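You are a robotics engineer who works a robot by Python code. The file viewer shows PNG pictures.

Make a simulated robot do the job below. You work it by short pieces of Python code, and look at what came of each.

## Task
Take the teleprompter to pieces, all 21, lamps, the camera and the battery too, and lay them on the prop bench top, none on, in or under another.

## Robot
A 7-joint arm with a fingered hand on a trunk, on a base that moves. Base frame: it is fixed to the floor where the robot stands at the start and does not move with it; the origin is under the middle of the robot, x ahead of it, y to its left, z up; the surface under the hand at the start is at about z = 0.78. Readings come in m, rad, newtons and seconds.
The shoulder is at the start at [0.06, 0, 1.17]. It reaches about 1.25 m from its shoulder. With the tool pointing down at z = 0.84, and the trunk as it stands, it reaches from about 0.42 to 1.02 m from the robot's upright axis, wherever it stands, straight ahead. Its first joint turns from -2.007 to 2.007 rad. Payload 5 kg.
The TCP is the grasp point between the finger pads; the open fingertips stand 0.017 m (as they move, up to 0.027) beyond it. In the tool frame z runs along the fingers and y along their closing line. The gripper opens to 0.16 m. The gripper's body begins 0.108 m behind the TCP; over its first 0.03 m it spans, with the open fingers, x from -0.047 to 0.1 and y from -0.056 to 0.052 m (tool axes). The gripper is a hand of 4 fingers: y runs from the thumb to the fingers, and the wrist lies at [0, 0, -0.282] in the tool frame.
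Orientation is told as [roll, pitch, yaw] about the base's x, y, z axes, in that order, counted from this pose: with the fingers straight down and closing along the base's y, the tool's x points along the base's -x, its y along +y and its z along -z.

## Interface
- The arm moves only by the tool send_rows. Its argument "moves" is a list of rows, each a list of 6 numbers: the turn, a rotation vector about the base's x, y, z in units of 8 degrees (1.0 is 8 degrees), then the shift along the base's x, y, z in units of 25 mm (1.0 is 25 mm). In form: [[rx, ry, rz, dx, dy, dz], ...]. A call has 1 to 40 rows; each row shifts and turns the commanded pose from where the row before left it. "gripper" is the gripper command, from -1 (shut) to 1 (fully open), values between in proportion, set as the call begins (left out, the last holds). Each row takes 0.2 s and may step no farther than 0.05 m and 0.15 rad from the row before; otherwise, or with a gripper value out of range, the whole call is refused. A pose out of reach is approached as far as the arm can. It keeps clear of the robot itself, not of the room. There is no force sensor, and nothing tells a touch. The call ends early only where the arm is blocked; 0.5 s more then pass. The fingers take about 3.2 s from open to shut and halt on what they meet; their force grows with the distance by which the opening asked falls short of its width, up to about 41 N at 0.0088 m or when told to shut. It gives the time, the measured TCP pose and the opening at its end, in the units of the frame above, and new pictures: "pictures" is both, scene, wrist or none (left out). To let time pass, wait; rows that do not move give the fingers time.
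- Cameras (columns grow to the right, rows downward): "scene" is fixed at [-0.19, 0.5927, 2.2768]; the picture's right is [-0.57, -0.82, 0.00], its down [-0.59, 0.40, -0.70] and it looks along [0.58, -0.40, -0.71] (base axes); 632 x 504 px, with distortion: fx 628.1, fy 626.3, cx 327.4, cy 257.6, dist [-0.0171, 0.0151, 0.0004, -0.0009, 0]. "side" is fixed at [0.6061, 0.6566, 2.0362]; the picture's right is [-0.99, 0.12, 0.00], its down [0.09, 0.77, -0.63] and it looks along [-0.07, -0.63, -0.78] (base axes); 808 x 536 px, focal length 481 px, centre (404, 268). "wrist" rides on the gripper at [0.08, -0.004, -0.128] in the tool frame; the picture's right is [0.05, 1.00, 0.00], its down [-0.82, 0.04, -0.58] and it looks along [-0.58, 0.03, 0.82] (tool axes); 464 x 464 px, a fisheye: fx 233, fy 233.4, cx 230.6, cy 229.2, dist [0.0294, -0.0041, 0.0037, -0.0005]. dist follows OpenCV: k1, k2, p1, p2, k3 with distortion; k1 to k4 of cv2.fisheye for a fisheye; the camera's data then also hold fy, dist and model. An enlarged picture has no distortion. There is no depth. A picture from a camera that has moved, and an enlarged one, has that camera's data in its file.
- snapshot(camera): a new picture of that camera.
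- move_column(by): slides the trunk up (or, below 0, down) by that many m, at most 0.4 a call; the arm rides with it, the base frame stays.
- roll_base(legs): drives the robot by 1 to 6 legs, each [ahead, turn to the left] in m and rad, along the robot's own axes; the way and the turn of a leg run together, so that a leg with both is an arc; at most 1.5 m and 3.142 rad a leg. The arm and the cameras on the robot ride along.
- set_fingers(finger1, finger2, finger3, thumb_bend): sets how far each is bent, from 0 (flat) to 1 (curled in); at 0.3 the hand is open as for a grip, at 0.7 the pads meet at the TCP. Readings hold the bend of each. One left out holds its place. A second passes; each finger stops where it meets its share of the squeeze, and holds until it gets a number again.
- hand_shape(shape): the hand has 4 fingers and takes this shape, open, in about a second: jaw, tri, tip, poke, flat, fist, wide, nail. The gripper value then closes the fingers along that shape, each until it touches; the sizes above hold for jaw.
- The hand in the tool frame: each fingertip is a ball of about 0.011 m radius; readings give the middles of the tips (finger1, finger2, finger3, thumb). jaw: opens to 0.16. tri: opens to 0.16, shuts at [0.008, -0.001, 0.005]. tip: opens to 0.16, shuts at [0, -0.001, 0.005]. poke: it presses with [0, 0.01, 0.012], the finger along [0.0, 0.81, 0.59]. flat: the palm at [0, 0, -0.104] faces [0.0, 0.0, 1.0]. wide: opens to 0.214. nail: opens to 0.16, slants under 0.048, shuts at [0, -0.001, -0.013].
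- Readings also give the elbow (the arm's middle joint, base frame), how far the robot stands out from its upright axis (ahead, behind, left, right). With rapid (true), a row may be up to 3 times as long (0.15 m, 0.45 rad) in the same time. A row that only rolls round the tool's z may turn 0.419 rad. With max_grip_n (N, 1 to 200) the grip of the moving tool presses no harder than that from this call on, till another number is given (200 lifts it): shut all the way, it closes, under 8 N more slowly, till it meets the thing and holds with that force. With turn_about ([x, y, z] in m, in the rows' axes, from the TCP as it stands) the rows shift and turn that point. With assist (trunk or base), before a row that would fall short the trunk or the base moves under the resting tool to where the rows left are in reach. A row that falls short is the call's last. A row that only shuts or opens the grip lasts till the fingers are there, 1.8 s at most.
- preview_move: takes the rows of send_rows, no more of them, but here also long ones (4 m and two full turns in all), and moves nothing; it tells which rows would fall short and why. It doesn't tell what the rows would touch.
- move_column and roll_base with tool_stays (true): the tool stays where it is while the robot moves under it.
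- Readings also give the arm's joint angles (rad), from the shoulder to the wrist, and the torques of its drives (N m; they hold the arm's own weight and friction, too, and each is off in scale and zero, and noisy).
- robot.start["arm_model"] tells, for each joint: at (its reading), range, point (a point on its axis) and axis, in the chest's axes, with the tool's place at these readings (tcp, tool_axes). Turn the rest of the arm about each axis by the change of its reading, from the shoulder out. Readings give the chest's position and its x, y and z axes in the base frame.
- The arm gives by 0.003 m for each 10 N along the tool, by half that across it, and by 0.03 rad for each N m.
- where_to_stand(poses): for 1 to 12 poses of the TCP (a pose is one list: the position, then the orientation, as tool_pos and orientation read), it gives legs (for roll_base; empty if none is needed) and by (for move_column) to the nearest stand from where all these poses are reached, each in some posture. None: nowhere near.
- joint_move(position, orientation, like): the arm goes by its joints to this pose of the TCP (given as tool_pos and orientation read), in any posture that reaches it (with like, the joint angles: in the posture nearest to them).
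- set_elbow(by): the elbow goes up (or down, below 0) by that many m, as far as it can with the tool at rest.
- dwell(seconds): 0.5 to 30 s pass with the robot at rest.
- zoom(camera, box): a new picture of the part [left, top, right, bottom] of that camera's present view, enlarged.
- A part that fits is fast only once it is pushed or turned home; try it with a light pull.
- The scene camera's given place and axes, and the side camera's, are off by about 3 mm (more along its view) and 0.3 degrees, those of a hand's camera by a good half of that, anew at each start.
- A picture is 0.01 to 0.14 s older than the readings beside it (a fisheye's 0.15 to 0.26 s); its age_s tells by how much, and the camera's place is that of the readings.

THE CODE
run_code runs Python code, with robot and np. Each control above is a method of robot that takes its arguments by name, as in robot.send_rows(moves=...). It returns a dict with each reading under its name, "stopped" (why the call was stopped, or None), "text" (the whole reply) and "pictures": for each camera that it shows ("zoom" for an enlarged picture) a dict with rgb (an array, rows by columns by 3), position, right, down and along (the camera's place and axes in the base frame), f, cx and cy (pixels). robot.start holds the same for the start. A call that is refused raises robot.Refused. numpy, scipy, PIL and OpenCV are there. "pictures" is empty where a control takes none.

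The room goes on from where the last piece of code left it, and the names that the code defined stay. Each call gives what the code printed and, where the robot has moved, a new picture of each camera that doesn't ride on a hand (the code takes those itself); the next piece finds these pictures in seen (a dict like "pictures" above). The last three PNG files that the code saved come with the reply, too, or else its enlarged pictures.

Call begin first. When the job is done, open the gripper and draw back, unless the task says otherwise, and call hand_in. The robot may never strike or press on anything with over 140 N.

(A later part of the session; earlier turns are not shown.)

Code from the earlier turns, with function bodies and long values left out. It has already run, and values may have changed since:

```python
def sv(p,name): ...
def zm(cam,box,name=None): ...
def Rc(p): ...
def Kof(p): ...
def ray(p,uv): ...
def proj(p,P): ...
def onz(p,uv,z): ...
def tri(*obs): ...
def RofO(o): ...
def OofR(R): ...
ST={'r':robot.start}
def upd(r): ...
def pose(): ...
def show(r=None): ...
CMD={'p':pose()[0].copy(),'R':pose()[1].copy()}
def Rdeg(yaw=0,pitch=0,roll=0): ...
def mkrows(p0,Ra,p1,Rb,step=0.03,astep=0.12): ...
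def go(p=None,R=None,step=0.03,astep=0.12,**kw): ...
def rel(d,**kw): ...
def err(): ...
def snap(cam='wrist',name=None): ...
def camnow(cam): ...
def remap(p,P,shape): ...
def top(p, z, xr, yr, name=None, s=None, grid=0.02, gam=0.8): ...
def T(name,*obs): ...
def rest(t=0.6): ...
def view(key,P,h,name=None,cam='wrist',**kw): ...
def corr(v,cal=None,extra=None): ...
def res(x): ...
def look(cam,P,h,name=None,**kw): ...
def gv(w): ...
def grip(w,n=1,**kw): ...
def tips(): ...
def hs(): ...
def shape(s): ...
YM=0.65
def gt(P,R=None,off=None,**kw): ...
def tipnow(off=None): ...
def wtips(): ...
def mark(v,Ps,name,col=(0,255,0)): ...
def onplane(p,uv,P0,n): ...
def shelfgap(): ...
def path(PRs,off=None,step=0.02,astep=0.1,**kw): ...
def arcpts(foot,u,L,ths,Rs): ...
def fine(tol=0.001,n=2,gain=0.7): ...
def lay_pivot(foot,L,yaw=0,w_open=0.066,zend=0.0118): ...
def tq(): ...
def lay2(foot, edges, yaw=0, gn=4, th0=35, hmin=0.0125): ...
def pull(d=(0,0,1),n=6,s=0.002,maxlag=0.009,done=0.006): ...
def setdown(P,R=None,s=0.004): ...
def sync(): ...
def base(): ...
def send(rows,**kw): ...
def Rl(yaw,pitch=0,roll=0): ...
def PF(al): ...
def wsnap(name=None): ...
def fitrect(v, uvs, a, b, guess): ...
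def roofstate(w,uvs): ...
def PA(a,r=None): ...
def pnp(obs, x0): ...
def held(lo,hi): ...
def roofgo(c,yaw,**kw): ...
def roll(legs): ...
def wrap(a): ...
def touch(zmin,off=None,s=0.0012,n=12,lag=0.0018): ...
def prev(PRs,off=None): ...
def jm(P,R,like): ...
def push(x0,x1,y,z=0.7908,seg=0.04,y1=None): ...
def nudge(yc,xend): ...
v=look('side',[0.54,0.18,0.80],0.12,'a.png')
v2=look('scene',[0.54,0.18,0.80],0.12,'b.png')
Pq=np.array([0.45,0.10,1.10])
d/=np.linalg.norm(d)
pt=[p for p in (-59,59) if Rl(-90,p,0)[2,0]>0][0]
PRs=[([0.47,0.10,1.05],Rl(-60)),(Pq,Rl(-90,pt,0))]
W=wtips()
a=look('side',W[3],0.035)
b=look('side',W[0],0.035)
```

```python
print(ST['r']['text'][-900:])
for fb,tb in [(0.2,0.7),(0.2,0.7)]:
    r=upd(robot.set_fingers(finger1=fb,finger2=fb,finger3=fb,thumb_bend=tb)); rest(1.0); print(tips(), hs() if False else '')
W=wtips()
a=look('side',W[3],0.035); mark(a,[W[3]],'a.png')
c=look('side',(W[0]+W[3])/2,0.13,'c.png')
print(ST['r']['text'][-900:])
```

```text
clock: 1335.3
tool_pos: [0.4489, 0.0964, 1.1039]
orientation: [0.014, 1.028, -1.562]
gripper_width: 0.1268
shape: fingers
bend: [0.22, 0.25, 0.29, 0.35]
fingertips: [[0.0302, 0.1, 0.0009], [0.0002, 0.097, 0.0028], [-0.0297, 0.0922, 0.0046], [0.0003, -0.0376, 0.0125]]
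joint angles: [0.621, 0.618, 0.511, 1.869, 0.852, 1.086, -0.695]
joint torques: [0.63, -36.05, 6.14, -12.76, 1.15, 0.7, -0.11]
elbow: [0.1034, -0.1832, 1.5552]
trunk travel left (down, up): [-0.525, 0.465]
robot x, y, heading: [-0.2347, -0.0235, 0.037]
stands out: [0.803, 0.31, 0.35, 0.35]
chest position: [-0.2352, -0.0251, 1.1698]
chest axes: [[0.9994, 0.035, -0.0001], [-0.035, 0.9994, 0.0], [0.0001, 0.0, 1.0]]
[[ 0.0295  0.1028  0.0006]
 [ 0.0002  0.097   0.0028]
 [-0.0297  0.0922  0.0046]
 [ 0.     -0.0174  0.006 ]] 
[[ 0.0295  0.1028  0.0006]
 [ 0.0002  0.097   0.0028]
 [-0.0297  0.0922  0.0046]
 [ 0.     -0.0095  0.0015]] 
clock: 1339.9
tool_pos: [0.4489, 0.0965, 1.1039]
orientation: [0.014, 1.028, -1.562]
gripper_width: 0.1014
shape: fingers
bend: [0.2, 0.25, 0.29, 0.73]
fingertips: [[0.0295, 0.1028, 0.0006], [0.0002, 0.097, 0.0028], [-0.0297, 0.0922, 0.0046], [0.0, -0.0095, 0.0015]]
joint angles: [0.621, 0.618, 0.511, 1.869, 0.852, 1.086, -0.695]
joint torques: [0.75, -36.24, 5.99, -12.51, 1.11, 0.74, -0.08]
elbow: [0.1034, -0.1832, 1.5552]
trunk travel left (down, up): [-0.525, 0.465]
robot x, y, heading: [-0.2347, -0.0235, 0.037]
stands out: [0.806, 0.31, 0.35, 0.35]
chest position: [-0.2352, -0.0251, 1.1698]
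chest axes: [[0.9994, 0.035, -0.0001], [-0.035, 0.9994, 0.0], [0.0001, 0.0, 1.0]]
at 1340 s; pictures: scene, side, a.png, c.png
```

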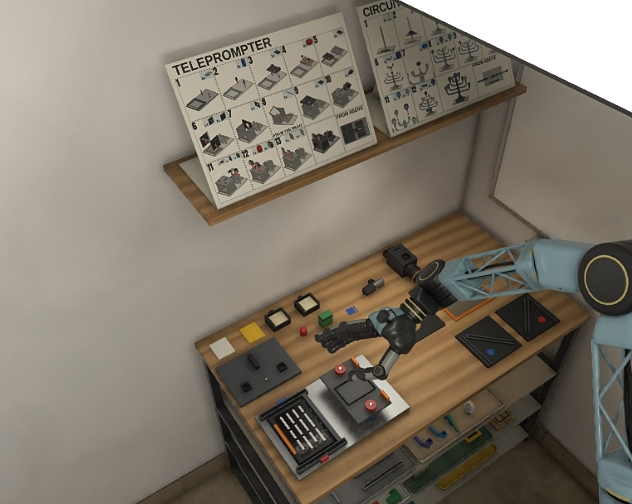

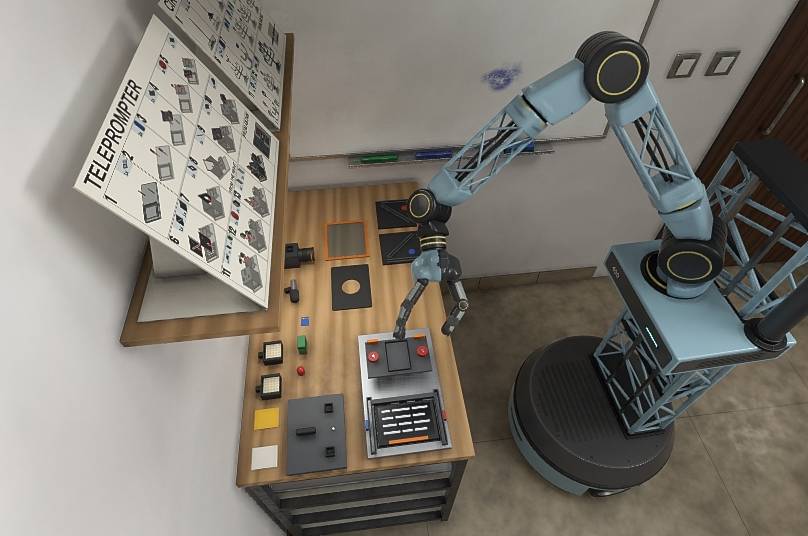

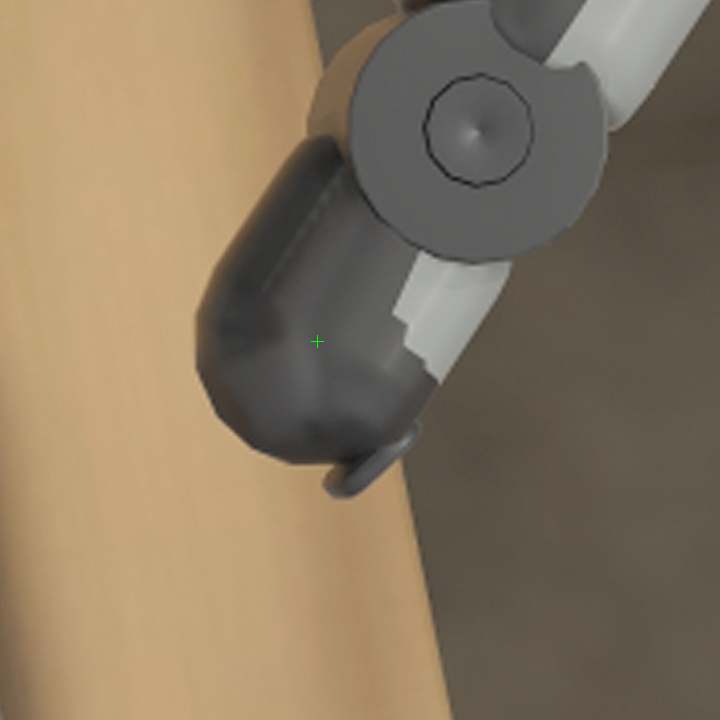

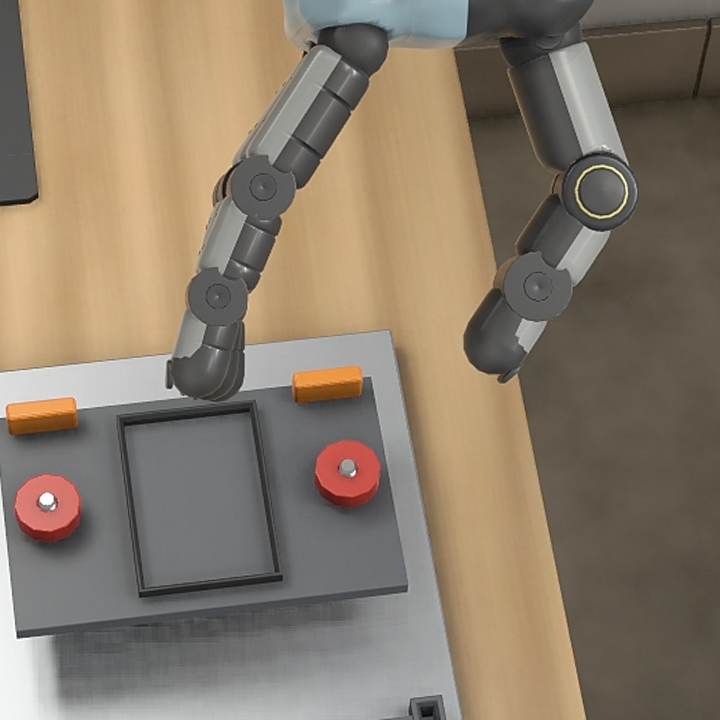

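```python
def bend(): return ST['r'].get('bend')
def sf(**kw):
    r=upd(robot.set_fingers(**kw)); rest(0.6); print(kw,bend(),tips()[:,1].round(4),tips()[:,2].round(4))
shape('jaw'); grip(0.16,n=2,max_grip_n=9); rest(0.6); print(bend(),tips())
sf(thumb_bend=0.55); sf(thumb_bend=0.55); sf(thumb_bend=0.55)
W=wtips(); a=look('side',W[3],0.035); mark(a,[W[3]],'a.png')
sf(finger1=0.36,finger2=0.36,finger3=0.36); sf(finger1=0.36,finger2=0.36,finger3=0.36)
W=wtips(); c=look('side',(W[0]+W[3])/2,0.13,'c.png')
sf(finger1=0.3,finger2=0.3,finger3=0.3)
```

```text
[0.3, 0.3, 0.3, 0.3] [[ 0.0297  0.0916  0.0065]
 [ 0.0001  0.0908  0.0065]
 [-0.0306  0.0911  0.0056]
 [-0.0004 -0.0917  0.0034]]
{'thumb_bend': 0.55} [0.3, 0.3, 0.3, 0.31] [ 0.0916  0.0908  0.0911 -0.0827] [0.0065 0.0065 0.0056 0.0065]
{'thumb_bend': 0.55} [0.3, 0.3, 0.3, 0.33] [ 0.0916  0.0908  0.0911 -0.0749] [0.0065 0.0065 0.0056 0.0092]
{'thumb_bend': 0.55} [0.3, 0.3, 0.3, 0.34] [ 0.0916  0.0908  0.0911 -0.0696] [0.0065 0.0065 0.0056 0.0087]
{'finger1': 0.36, 'finger2': 0.36, 'finger3': 0.36} [0.28, 0.3, 0.26, 0.34] [ 0.0931  0.0912  0.0957 -0.0659] [0.0048 0.0044 0.004  0.0087]
{'finger1': 0.36, 'finger2': 0.36, 'finger3': 0.36} [0.34, 0.36, 0.26, 0.37] [ 0.0833  0.0783  0.0957 -0.0606] [0.0063 0.0063 0.004  0.0082]
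{'finger1': 0.3, 'finger2': 0.3, 'finger3': 0.3} [0.31, 0.33, 0.3, 0.4] [ 0.0894  0.0832  0.0904 -0.0514] [0.0054 0.0073 0.0058 0.0064]
at 1353 s; pictures: scene, side, a.png, c.png
```

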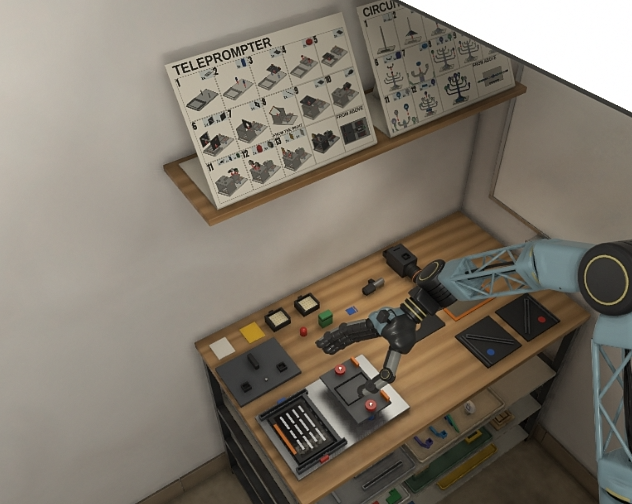

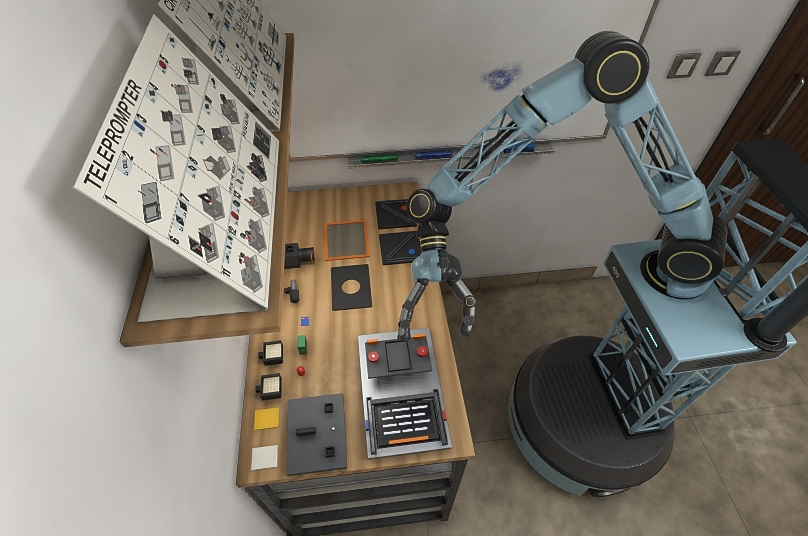

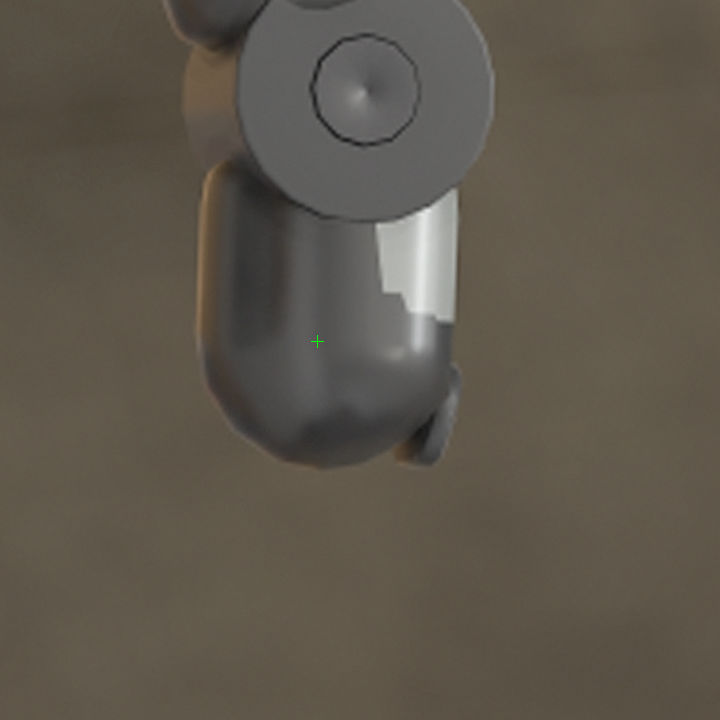

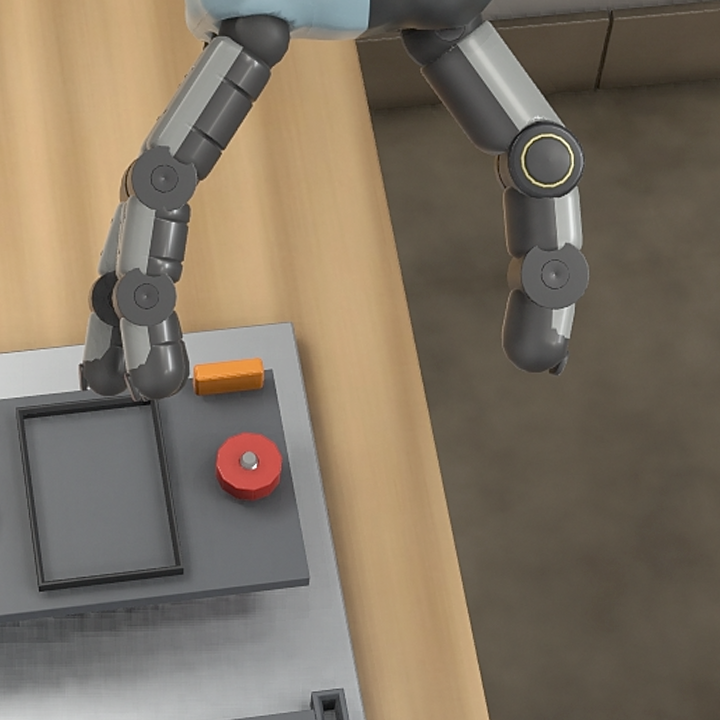

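```python
send([[0]*6],max_grip_n=40); shape('jaw'); grip(0.16,n=2); rest(0.6); print(bend(),tips())
sf(thumb_bend=0.57); sf(thumb_bend=0.57); rest(1.0); print(bend(),tips())
W=wtips(); a=look('side',W[3],0.035); mark(a,[W[3]],'a.png')
sf(finger1=0.33,finger2=0.33,finger3=0.33); sf(finger1=0.36,finger2=0.36,finger3=0.36); sf(finger1=0.38,finger2=0.38,finger3=0.38)
W=wtips(); c=look('side',(W[0]+W[3])/2,0.13,'c.png')
sf(finger1=0.3,finger2=0.3,finger3=0.3)
```

```text
[0.3, 0.3, 0.3, 0.3] [[ 0.0294  0.0898  0.0062]
 [ 0.      0.0902  0.0068]
 [-0.0301  0.0912  0.0057]
 [-0.0007 -0.0932  0.0037]]
{'thumb_bend': 0.57} [0.3, 0.3, 0.3, 0.37] [ 0.0898  0.0902  0.0912 -0.0531] [0.0062 0.0068 0.0057 0.0084]
{'thumb_bend': 0.57} [0.3, 0.3, 0.3, 0.56] [ 0.0898  0.0902  0.0912 -0.037 ] [0.0062 0.0068 0.0057 0.0021]
[0.3, 0.3, 0.3, 0.56] [[ 0.0294  0.0898  0.0062]
 [ 0.      0.0902  0.0068]
 [-0.0301  0.0912  0.0057]
 [-0.0004 -0.037   0.0021]]
{'finger1': 0.33, 'finger2': 0.33, 'finger3': 0.33} [0.33, 0.33, 0.33, 0.56] [ 0.0847  0.0854  0.0847 -0.0392] [0.0062 0.0059 0.0065 0.0022]
{'finger1': 0.36, 'finger2': 0.36, 'finger3': 0.36} [0.36, 0.36, 0.36, 0.56] [ 0.0779  0.0794  0.0783 -0.0417] [0.0065 0.0068 0.0064 0.0034]
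{'finger1': 0.38, 'finger2': 0.38, 'finger3': 0.38} [0.38, 0.38, 0.38, 0.56] [ 0.0736  0.0748  0.0736 -0.0417] [0.0076 0.0061 0.0074 0.0034]
{'finger1': 0.3, 'finger2': 0.3, 'finger3': 0.3} [0.3, 0.3, 0.3, 0.56] [ 0.0914  0.0915  0.0913 -0.0383] [0.0054 0.0059 0.0065 0.0032]
at 1367 s; pictures: scene, side, a.png, c.png
```

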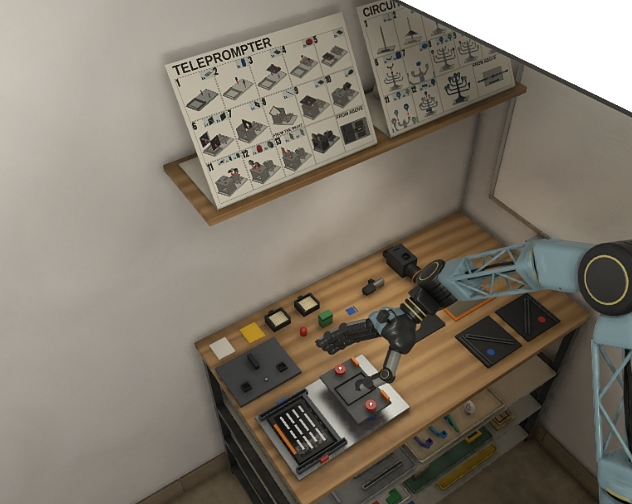

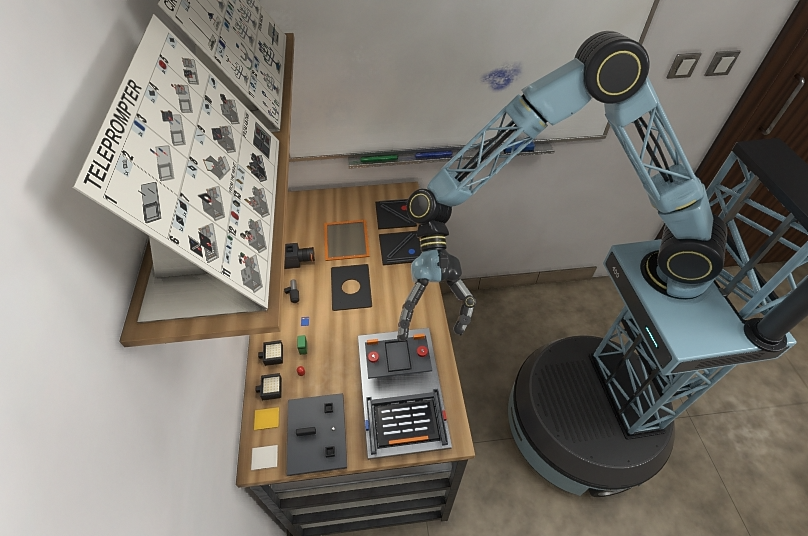

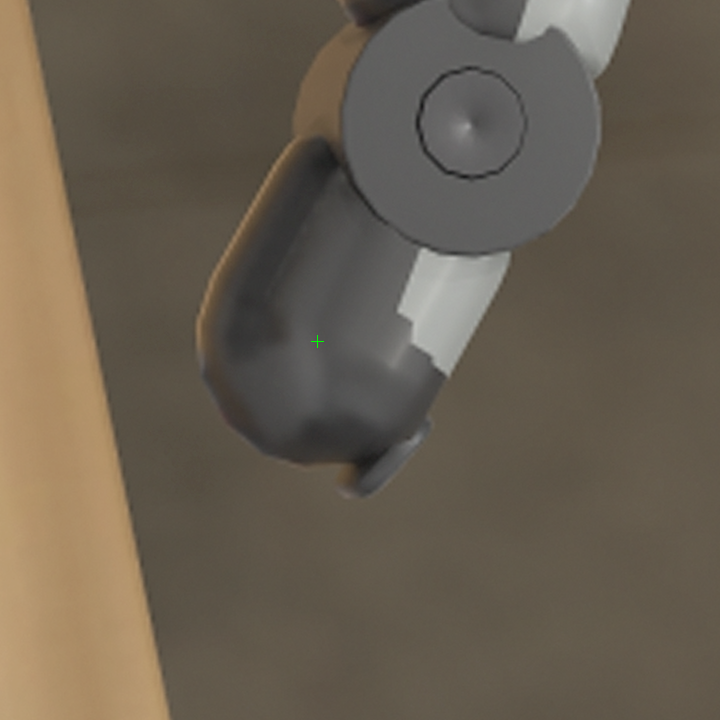

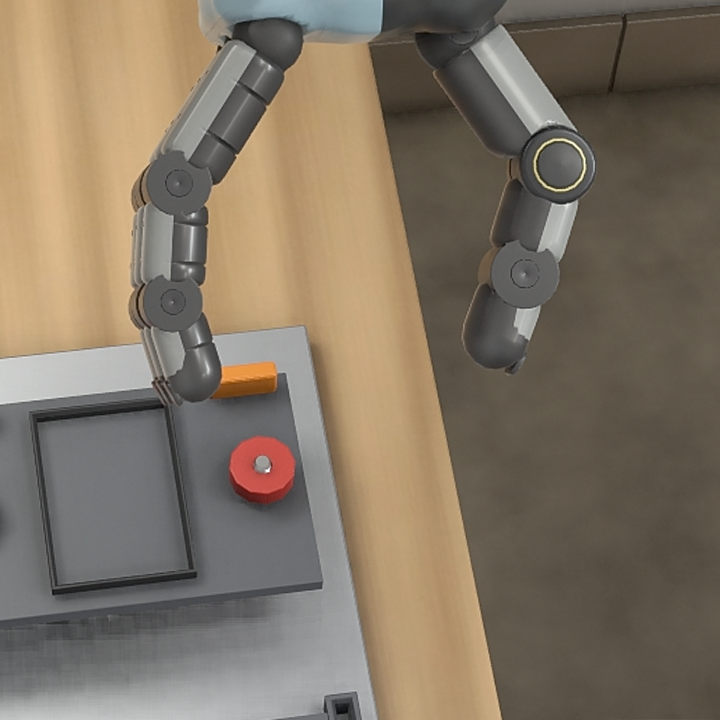

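```python
path([([0.50,0.14,1.02],Rl(-50)),([0.538,0.17,0.90],Rl(YM))],step=0.03)
sf(thumb_bend=0.54); sf(finger1=0.33,finger2=0.33,finger3=0.33); rest(0.5)
tp=tips(); print(tp)
def rollfor(dz=0.0085):
    tp=tips(); best=None
    for ro in np.arange(-10,10,0.1):
        R=Rl(YM,0,ro); f=tp[:3].mean(0).copy(); f[1]=tp[3][1]+0.113
        d=(R@tp[3])[2]-(R@f)[2]
        if best is None or abs(d-dz)<best[0]: best=(abs(d-dz),ro)
    return best[1]
ro=rollfor(); print(ro)
TH=tips()[3].copy()
gt([0.538,0.1335,0.832],Rl(YM,0,ro),off=TH,step=0.015); fine(); print(wtips())
a=look('wrist',[0.538,0.135,0.81],0.04); 
mark(a,[[0.538,0.1335,0.8045],[0.538,0.125,0.808],[0.52,0.1333,0.8045],[0.52,0.1248,0.808],wtips()[3]],'a.png')
b=look('scene',[0.538,0.135,0.81],0.04); mark(b,[[0.538,0.1335,0.8045],[0.538,0.125,0.808],[0.52,0.1333,0.8045],[0.52,0.1248,0.808],wtips()[3]],'b.png')
w=wsnap('c.png')
```

```text
{'thumb_bend': 0.54} [0.3, 0.3, 0.3, 0.46] [ 0.0914  0.0915  0.0913 -0.0406] [0.0054 0.0059 0.0065 0.0026]
{'finger1': 0.33, 'finger2': 0.33, 'finger3': 0.33} [0.33, 0.33, 0.33, 0.54] [ 0.0845  0.0841  0.0838 -0.042 ] [0.006  0.0055 0.005  0.0036]
[[ 0.0293  0.0845  0.006 ]
 [ 0.0002  0.0841  0.0055]
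 [-0.03    0.0838  0.005 ]
 [-0.0006 -0.042   0.0036]]
-3.4000000000000234
[[0.5071 0.2596 0.8218]
 [0.5362 0.2597 0.8225]
 [0.5664 0.2599 0.8232]
 [0.539  0.134  0.8321]]
at 1379 s; pictures: scene, side, a.png, b.png, c.png
```

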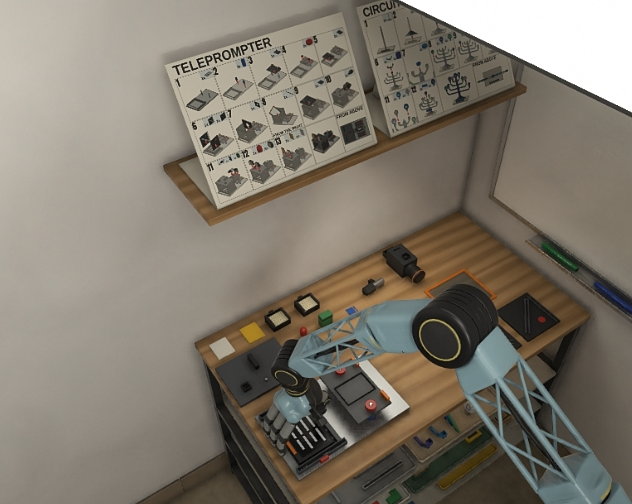

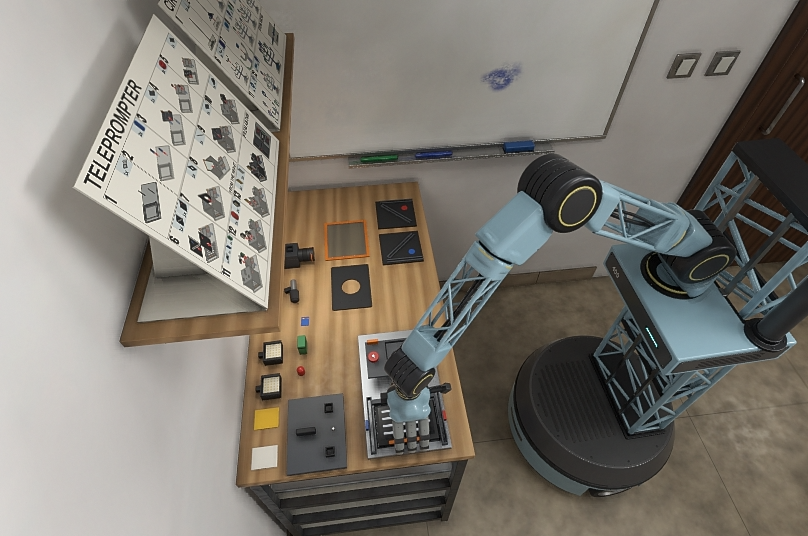

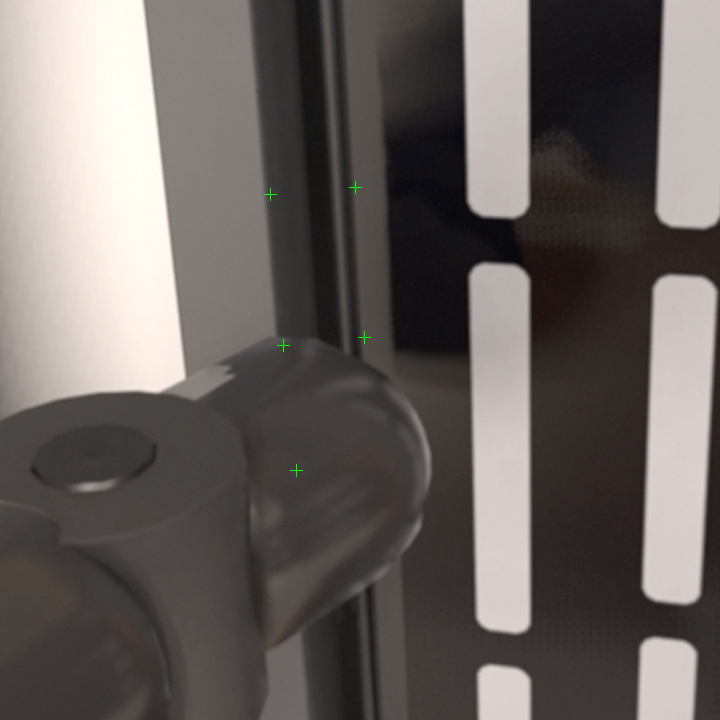

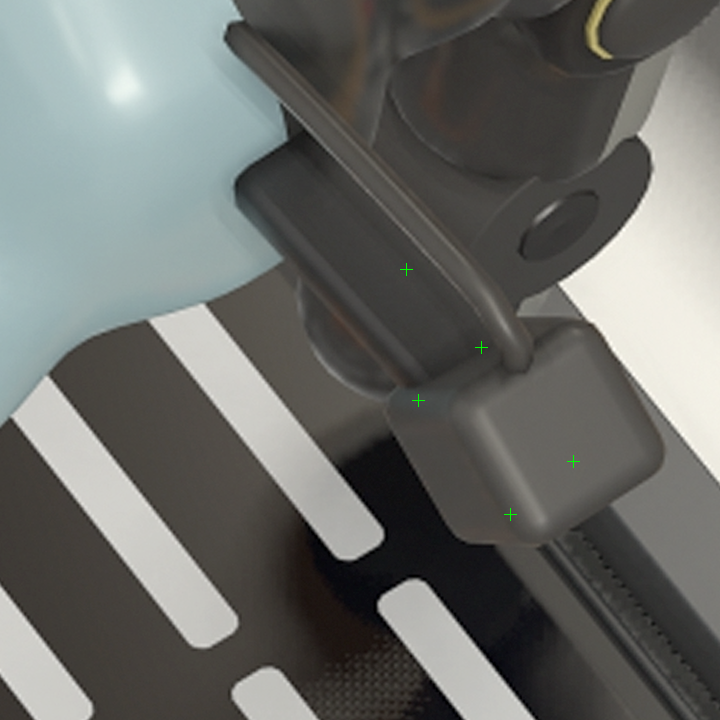

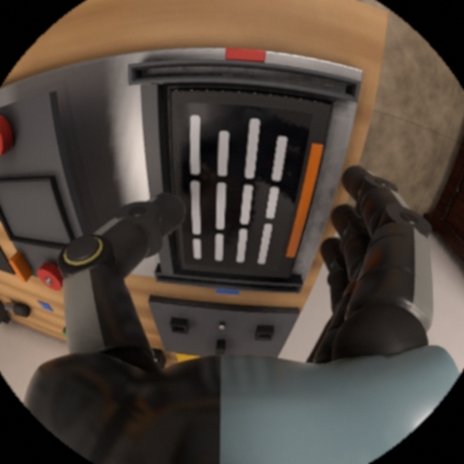

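```python
sf(finger1=0.35,finger2=0.35,finger3=0.35)
TH=tips()[3].copy(); print(tips())
gt([0.538,0.1325,0.8235],Rl(YM,0,-2.8),off=TH,step=0.004); fine(); print(wtips(),tq())
for i in range(7):
    rel([0,0,-0.0012]); rest(0.5); print(tipnow(TH),err()[0],tq()[[1,3,5]],tips()[3])
    if err()[0][2]>0.0022: break
print(wtips())
a=look('wrist',[0.538,0.135,0.81],0.04); 
mark(a,[[0.538,0.1335,0.8045],[0.538,0.125,0.808],[0.52,0.1333,0.8045],[0.52,0.1248,0.808],wtips()[3]],'a.png')
b=look('wrist',[0.53,0.24,0.805],0.05,'b.png')
```

```text
{'finger1': 0.35, 'finger2': 0.35, 'finger3': 0.35} [0.35, 0.35, 0.35, 0.54] [ 0.0802  0.0802  0.0796 -0.0433] [0.0059 0.0063 0.0063 0.0037]
[[ 0.0298  0.0802  0.0059]
 [ 0.0004  0.0802  0.0063]
 [-0.03    0.0796  0.0063]
 [-0.0001 -0.0433  0.0037]]
[[0.5049 0.2552 0.8152]
 [0.5343 0.2557 0.8148]
 [0.5647 0.2556 0.8149]
 [0.5368 0.1325 0.8232]] [  0.86 -47.19   4.1  -12.15  -0.08  -0.33   0.07]
[0.5382 0.1318 0.8228] [-0.     -0.0007  0.0006] [-47.62 -12.13  -0.39] [-0.0001 -0.0433  0.0037]
[0.5384 0.1316 0.821 ] [ 0.0002 -0.0009  0.    ] [-47.57 -11.88  -0.31] [-0.0001 -0.0433  0.0037]
[0.5385 0.1333 0.8183] [ 0.0003  0.0008 -0.0015] [-47.82 -11.99  -0.34] [-0.0001 -0.0433  0.0037]
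[0.5369 0.1328 0.8183] [-0.0013  0.0003 -0.0003] [-46.97 -11.8   -0.34] [-0.0001 -0.0433  0.0037]
[0.5382 0.1298 0.817 ] [-0.     -0.0027 -0.0007] [-48.52 -12.98  -1.16] [ 0.0002 -0.0382 -0.0009]
[0.5405 0.133  0.8149] [ 0.0023  0.0005 -0.0015] [-47.46 -12.27  -0.39] [ 0.0001 -0.0411  0.0005]
[0.5379 0.1324 0.8155] [-0.0003 -0.0001  0.0003] [-47.45 -12.36  -0.35] [ 0.0001 -0.0433 -0.0024]
[[0.5061 0.2551 0.807 ]
 [0.5355 0.2556 0.8067]
 [0.5659 0.2554 0.8068]
 [0.5376 0.1327 0.8216]]
at 1392 s; pictures: scene, side, a.png, b.png
```

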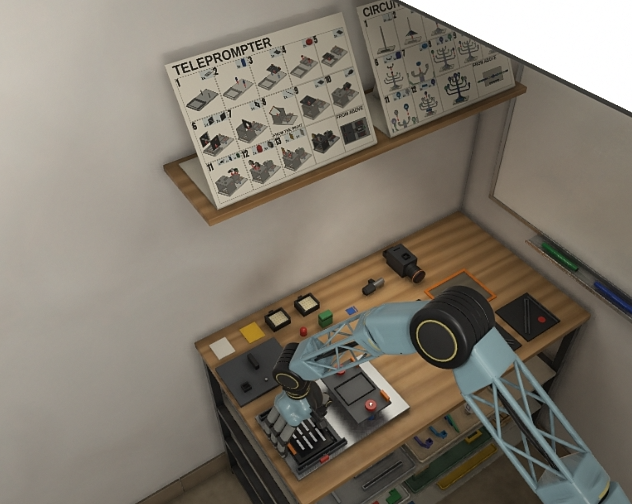

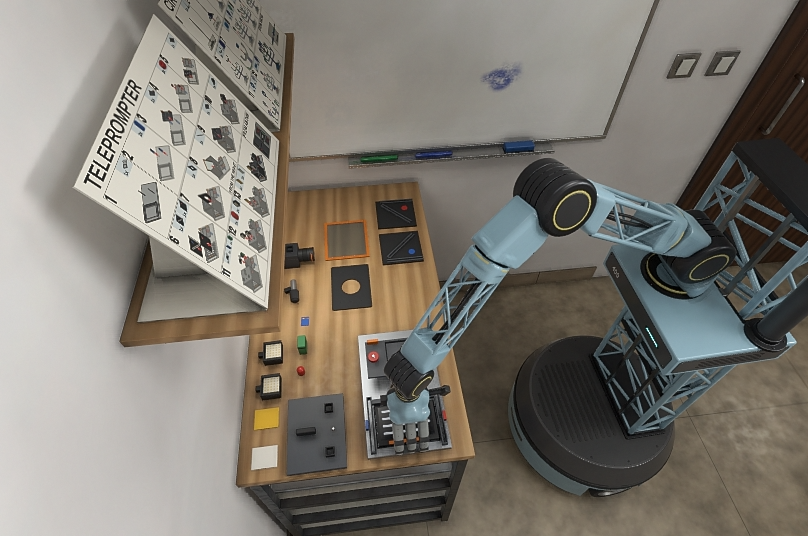

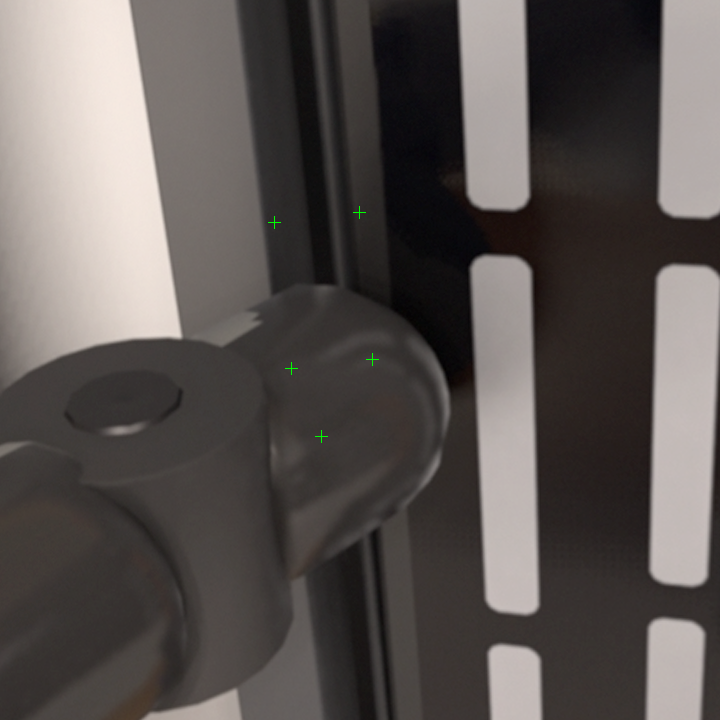

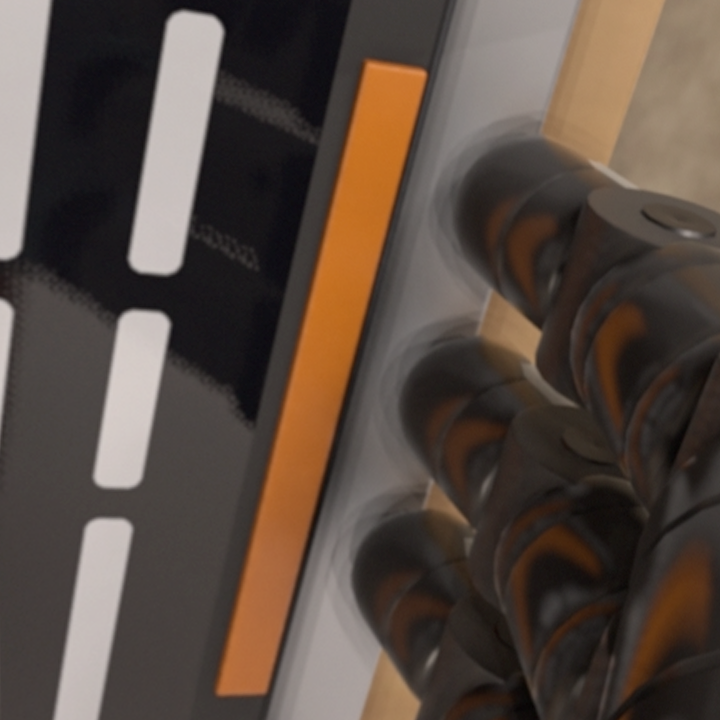

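```python
p,R=pose()
def ontool(v,uv,x=0.0):
    p,R=pose(); X=onplane(v,uv,p+R@np.array([x,0,0]),R[:,0]); return X, R.T@(X-p)
print(ontool(a,(320,415))); print(ontool(a,(124,402),0.0125))
print(bend(),tips(),ST['r']['joint torques'])
for uv in [(343,210),(262,222)]:
    print(onz(a,uv,0.805),onz(a,uv,0.808))
s=look('side',[0.538,0.135,0.81],0.06,'b.png')
s=look('scene',[0.538,0.135,0.81],0.06,'c.png')
```

```text
(array([0.5378, 0.1313, 0.8174]), array([-0.    , -0.0445,  0.0019]))
(array([0.5254, 0.1193, 0.8371]), array([ 0.0125, -0.0573, -0.0173]))
[0.35, 0.35, 0.35, 0.5] [[ 0.0298  0.0802  0.0059]
 [ 0.0004  0.0802  0.0063]
 [-0.03    0.0796  0.0063]
 [ 0.0001 -0.0433 -0.0024]] [0.95, -47.45, 3.99, -12.36, -0.09, -0.35, 0.01]
[0.5196 0.1316 0.805 ] [0.5182 0.1326 0.808 ]
[0.5216 0.1223 0.805 ] [0.5201 0.1235 0.808 ]
at 1392 s; pictures: b.png, c.png
```

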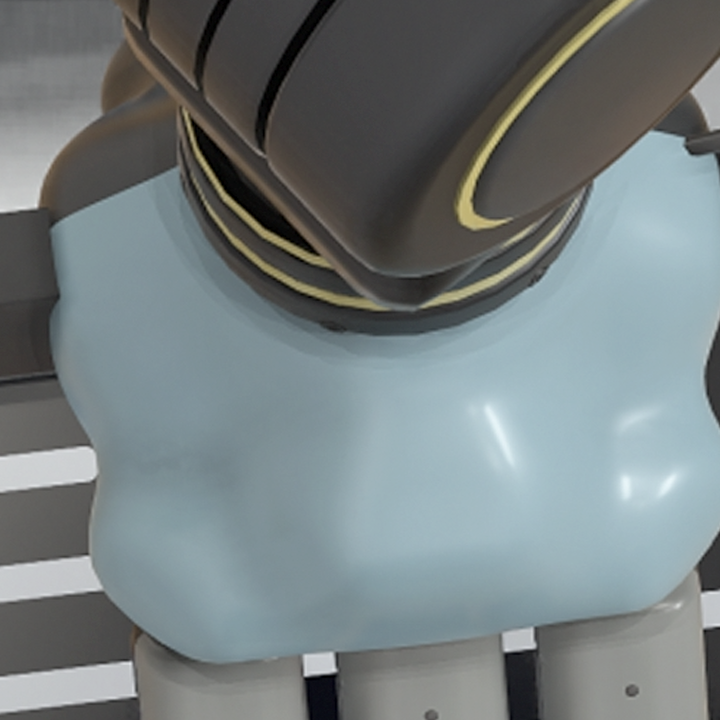

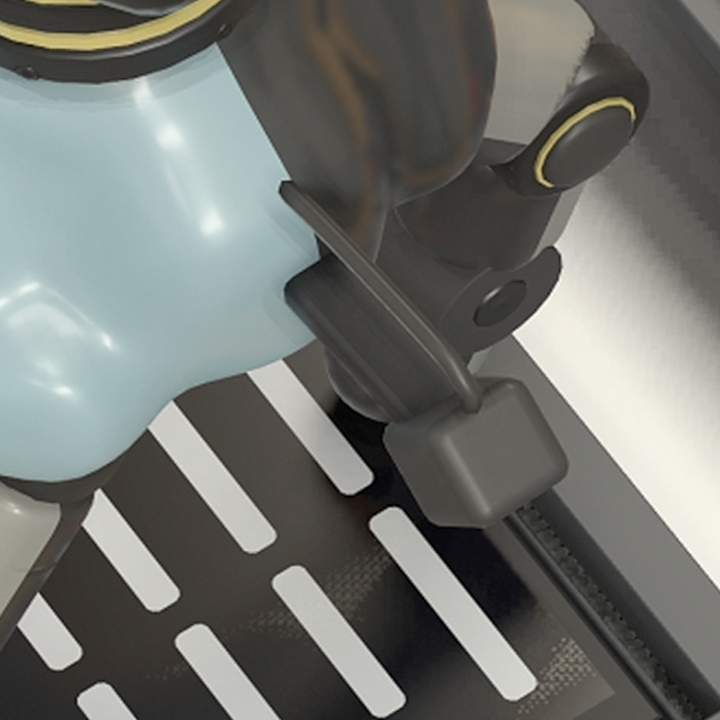

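```python
def st(tag=''):
    print(tag,'thumb',wtips()[3],'fing',wtips()[:3,1:].round(4).tolist(),'err',err()[0],'tq',tq()[[0,1,3,4,5]],bend())
def tabpics(n1='a.png',n2='b.png'):
    global a,b
    a=look('wrist',wtips()[3]+[0,0,-0.006],0.04,n1); b=look('wrist',wtips()[1]+[0,-0.012,0],0.05,n2)
    for uv in [(0,0)]: pass
rel([0,0.002,-0.0005]); rest(0.5); st()
rel([0,0.002,-0.0005]); rest(0.5); st()
tabpics()
```

```text
thumb [0.5399 0.1336 0.8233] fing [[0.2569, 0.806], [0.2574, 0.8057], [0.2572, 0.8058]] err [ 0.0018 -0.0003 -0.0002] tq [  0.3  -46.88 -12.42  -0.12  -0.27] [0.35, 0.35, 0.35, 0.42]
 thumb [0.5391 0.1346 0.822 ] fing [[0.258, 0.8053], [0.2584, 0.8049], [0.2583, 0.805]] err [ 0.0009 -0.0013 -0.0008] tq [  0.8  -46.98 -11.95  -0.09  -0.42] [0.35, 0.35, 0.35, 0.42]
at 1394 s; pictures: scene, side, a.png, b.png
```

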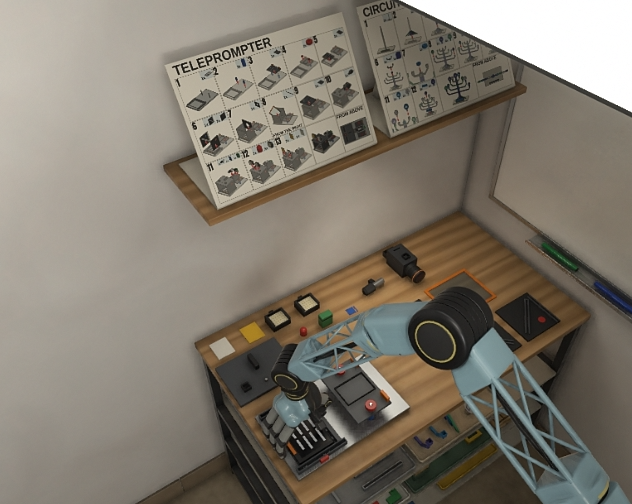

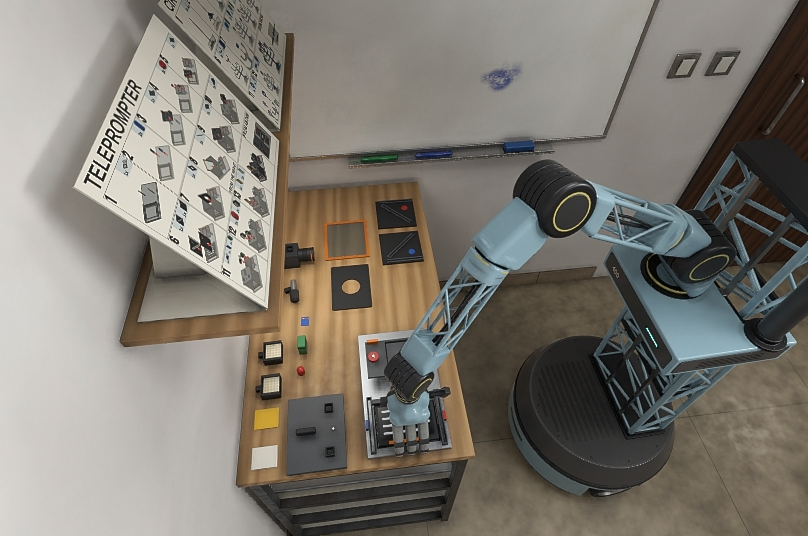

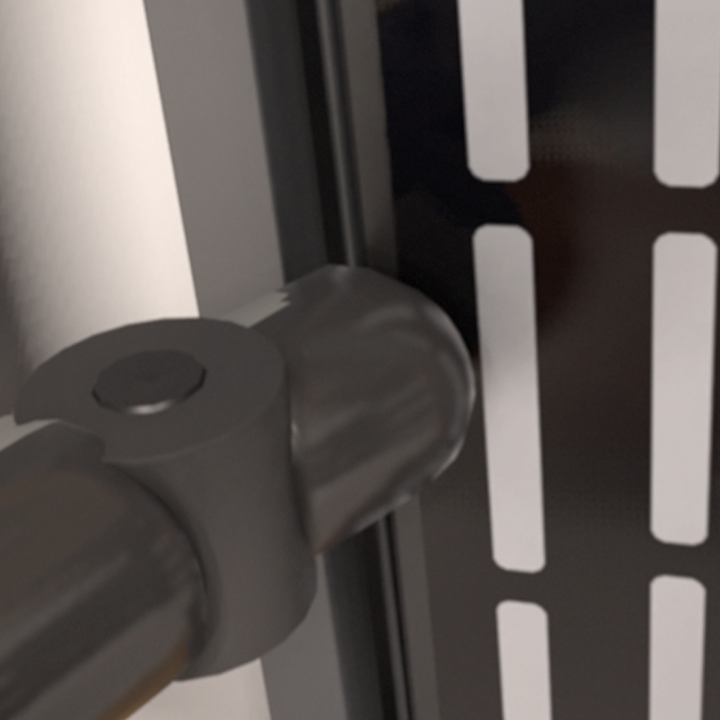

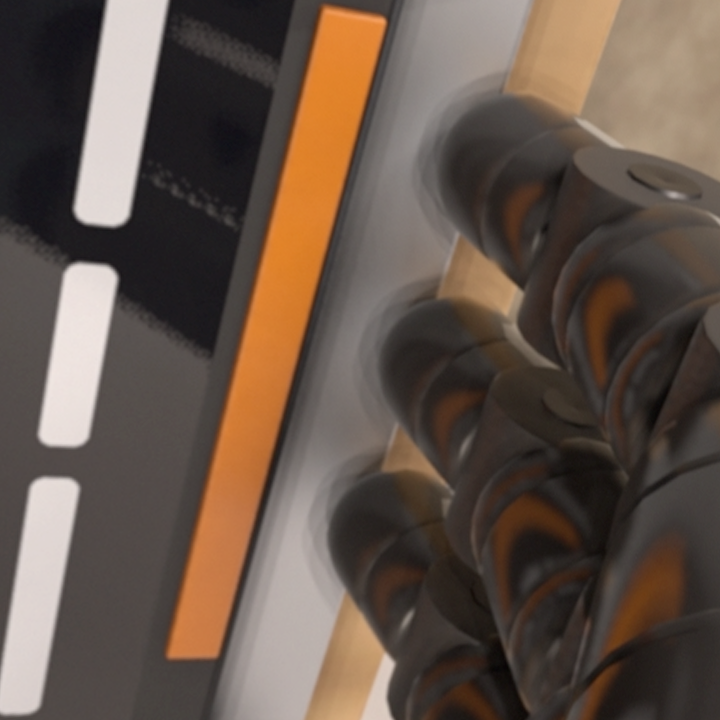

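```python
print(ontool(a,(346,395))); print(ontool(a,(150,381),0.0125))
print(onz(a,(355,200),0.805),onz(a,(274,200),0.808))
THr=ontool(a,(346,395))[1]
Pn=CMD['p']+CMD['R']@THr
gt(Pn,Rl(YM,0,-1.7),off=THr); rest(0.5); st()
for fb in (0.38,0.40,0.41):
    upd(robot.set_fingers(finger1=fb,finger2=fb,finger3=fb)); rest(0.5); st(fb)
tabpics()
```

```text
(array([0.539 , 0.135 , 0.8211]), array([-0.    , -0.0439, -0.0042]))
(array([0.5266, 0.1225, 0.84  ]), array([ 0.0125, -0.057 , -0.0225]))
[0.5236 0.1326 0.805 ] [0.5226 0.1241 0.808 ]
 thumb [0.5388 0.1361 0.8225] fing [[0.2598, 0.8077], [0.2602, 0.8072], [0.26, 0.8072]] err [ 0.0007  0.0002 -0.0005] tq [  1.   -47.49 -12.36  -0.03  -0.35] [0.35, 0.35, 0.35, 0.42]
0.38 thumb [0.5388 0.1361 0.8225] fing [[0.2549, 0.808], [0.2541, 0.8075], [0.2548, 0.8079]] err [ 0.0007  0.0002 -0.0005] tq [  0.81 -47.44 -12.47  -0.06  -0.35] [0.38, 0.38, 0.38, 0.42]
0.4 thumb [0.5388 0.1361 0.8225] fing [[0.2505, 0.8077], [0.2511, 0.8076], [0.2515, 0.8071]] err [ 0.0007  0.0002 -0.0005] tq [  0.8  -47.68 -12.18  -0.16  -0.3 ] [0.4, 0.4, 0.4, 0.42]
0.41 thumb [0.5388 0.1361 0.8225] fing [[0.2488, 0.808], [0.249, 0.8083], [0.2496, 0.808]] err [ 0.0007  0.0002 -0.0005] tq [  0.7  -47.2  -12.14  -0.02  -0.36] [0.41, 0.41, 0.41, 0.43]
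at 1399 s; pictures: scene, side, a.png, b.png
```

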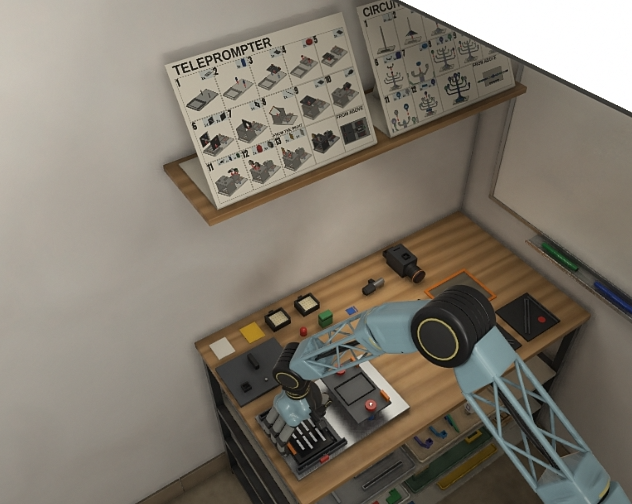

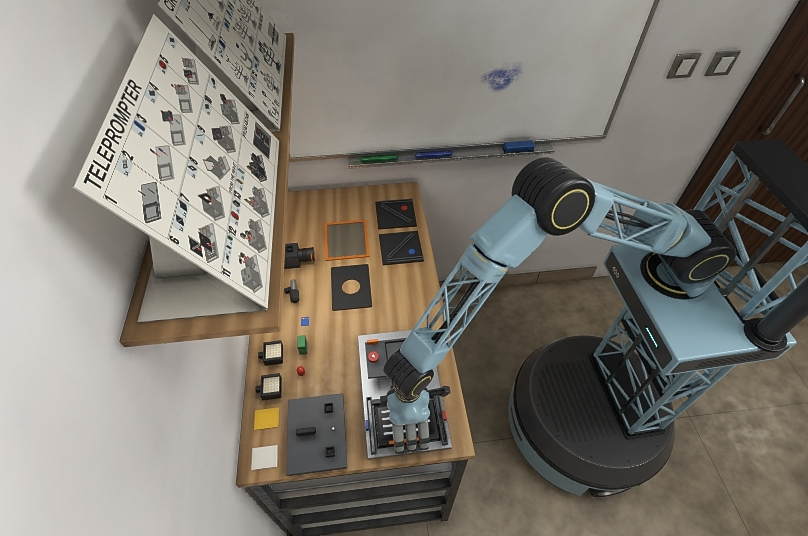

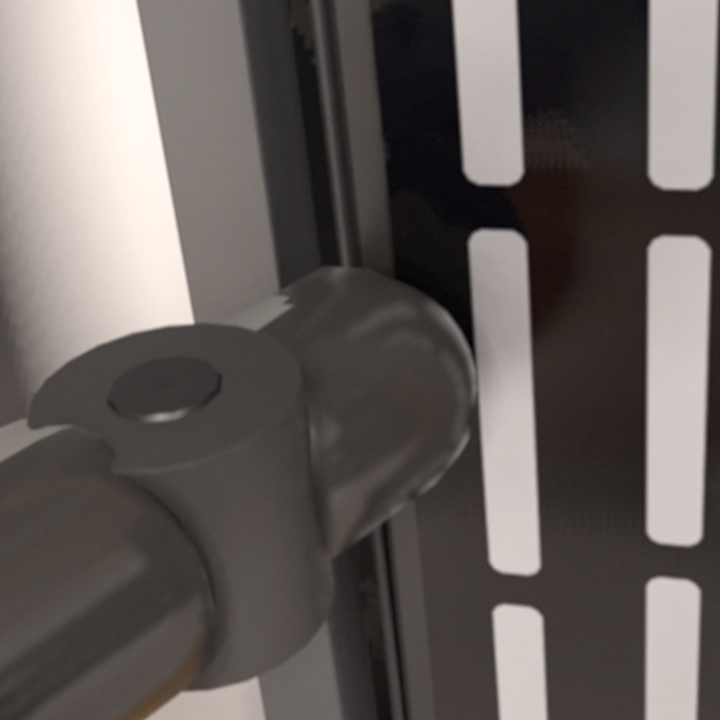

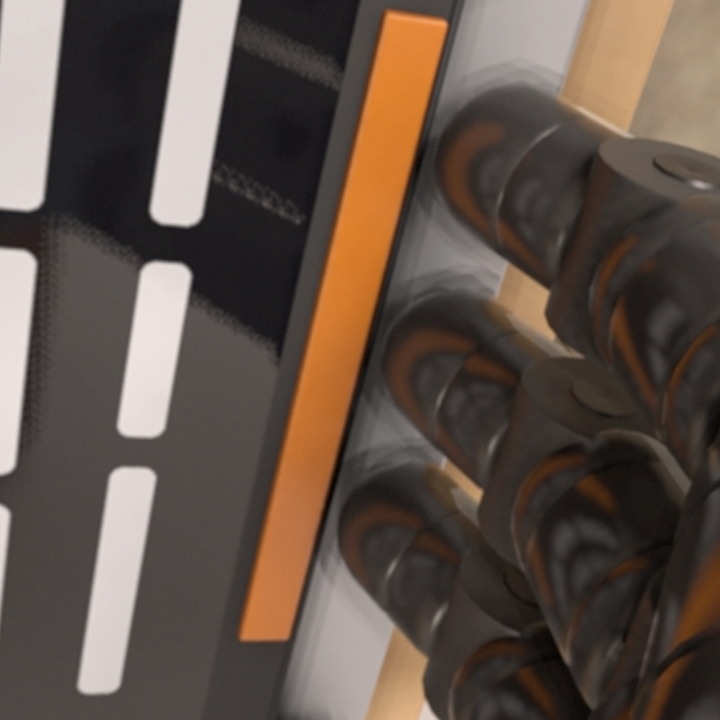

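```python
upd(robot.set_fingers(finger1=0.39,finger2=0.39,finger3=0.39)); rest(0.5)
rel([0,-0.0025,0]); rest(0.5); st()
send([[0]*6],max_grip_n=20); st('lim')
upd(robot.set_fingers(thumb_bend=0.54)); st('a'); rest(0.5); st('b'); rest(1.0); st('c'); print(tips())
tabpics()
```

```text
thumb [0.5375 0.1339 0.8222] fing [[0.2495, 0.8078], [0.2499, 0.8072], [0.2505, 0.8077]] err [-0.0007  0.0005 -0.0008] tq [  0.49 -47.52 -12.3   -0.06  -0.36] [0.39, 0.39, 0.39, 0.42]
lim thumb [0.5375 0.1339 0.8222] fing [[0.2495, 0.8078], [0.2499, 0.8072], [0.2505, 0.8077]] err [-0.0007  0.0005 -0.0008] tq [  0.85 -47.34 -12.25  -0.07  -0.35] [0.39, 0.39, 0.39, 0.42]
a thumb [0.5382 0.1362 0.8173] fing [[0.2485, 0.8109], [0.2487, 0.8102], [0.2493, 0.8106]] err [ 0.0003 -0.0005  0.0031] tq [  0.77 -41.57 -10.42   0.15  -0.74] [0.39, 0.39, 0.39, 0.56]
b thumb [0.5382 0.1335 0.8181] fing [[0.2506, 0.8081], [0.2508, 0.8075], [0.2514, 0.8079]] err [ 0.0001  0.0015 -0.0003] tq [  1.22 -46.08 -10.93   0.07  -0.4 ] [0.39, 0.39, 0.39, 0.5]
c thumb [0.5385 0.1327 0.8178] fing [[0.2477, 0.8102], [0.2481, 0.8095], [0.2487, 0.8099]] err [-0.0001 -0.0012  0.0021] tq [  1.89 -43.51 -10.52   0.07  -0.32] [0.39, 0.39, 0.39, 0.53]
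[[ 0.0308  0.0722  0.0056]
 [-0.0001  0.0721  0.0062]
 [-0.0296  0.0723  0.0057]
 [-0.0005 -0.0435  0.0025]]
at 1405 s; pictures: scene, side, a.png, b.png
```

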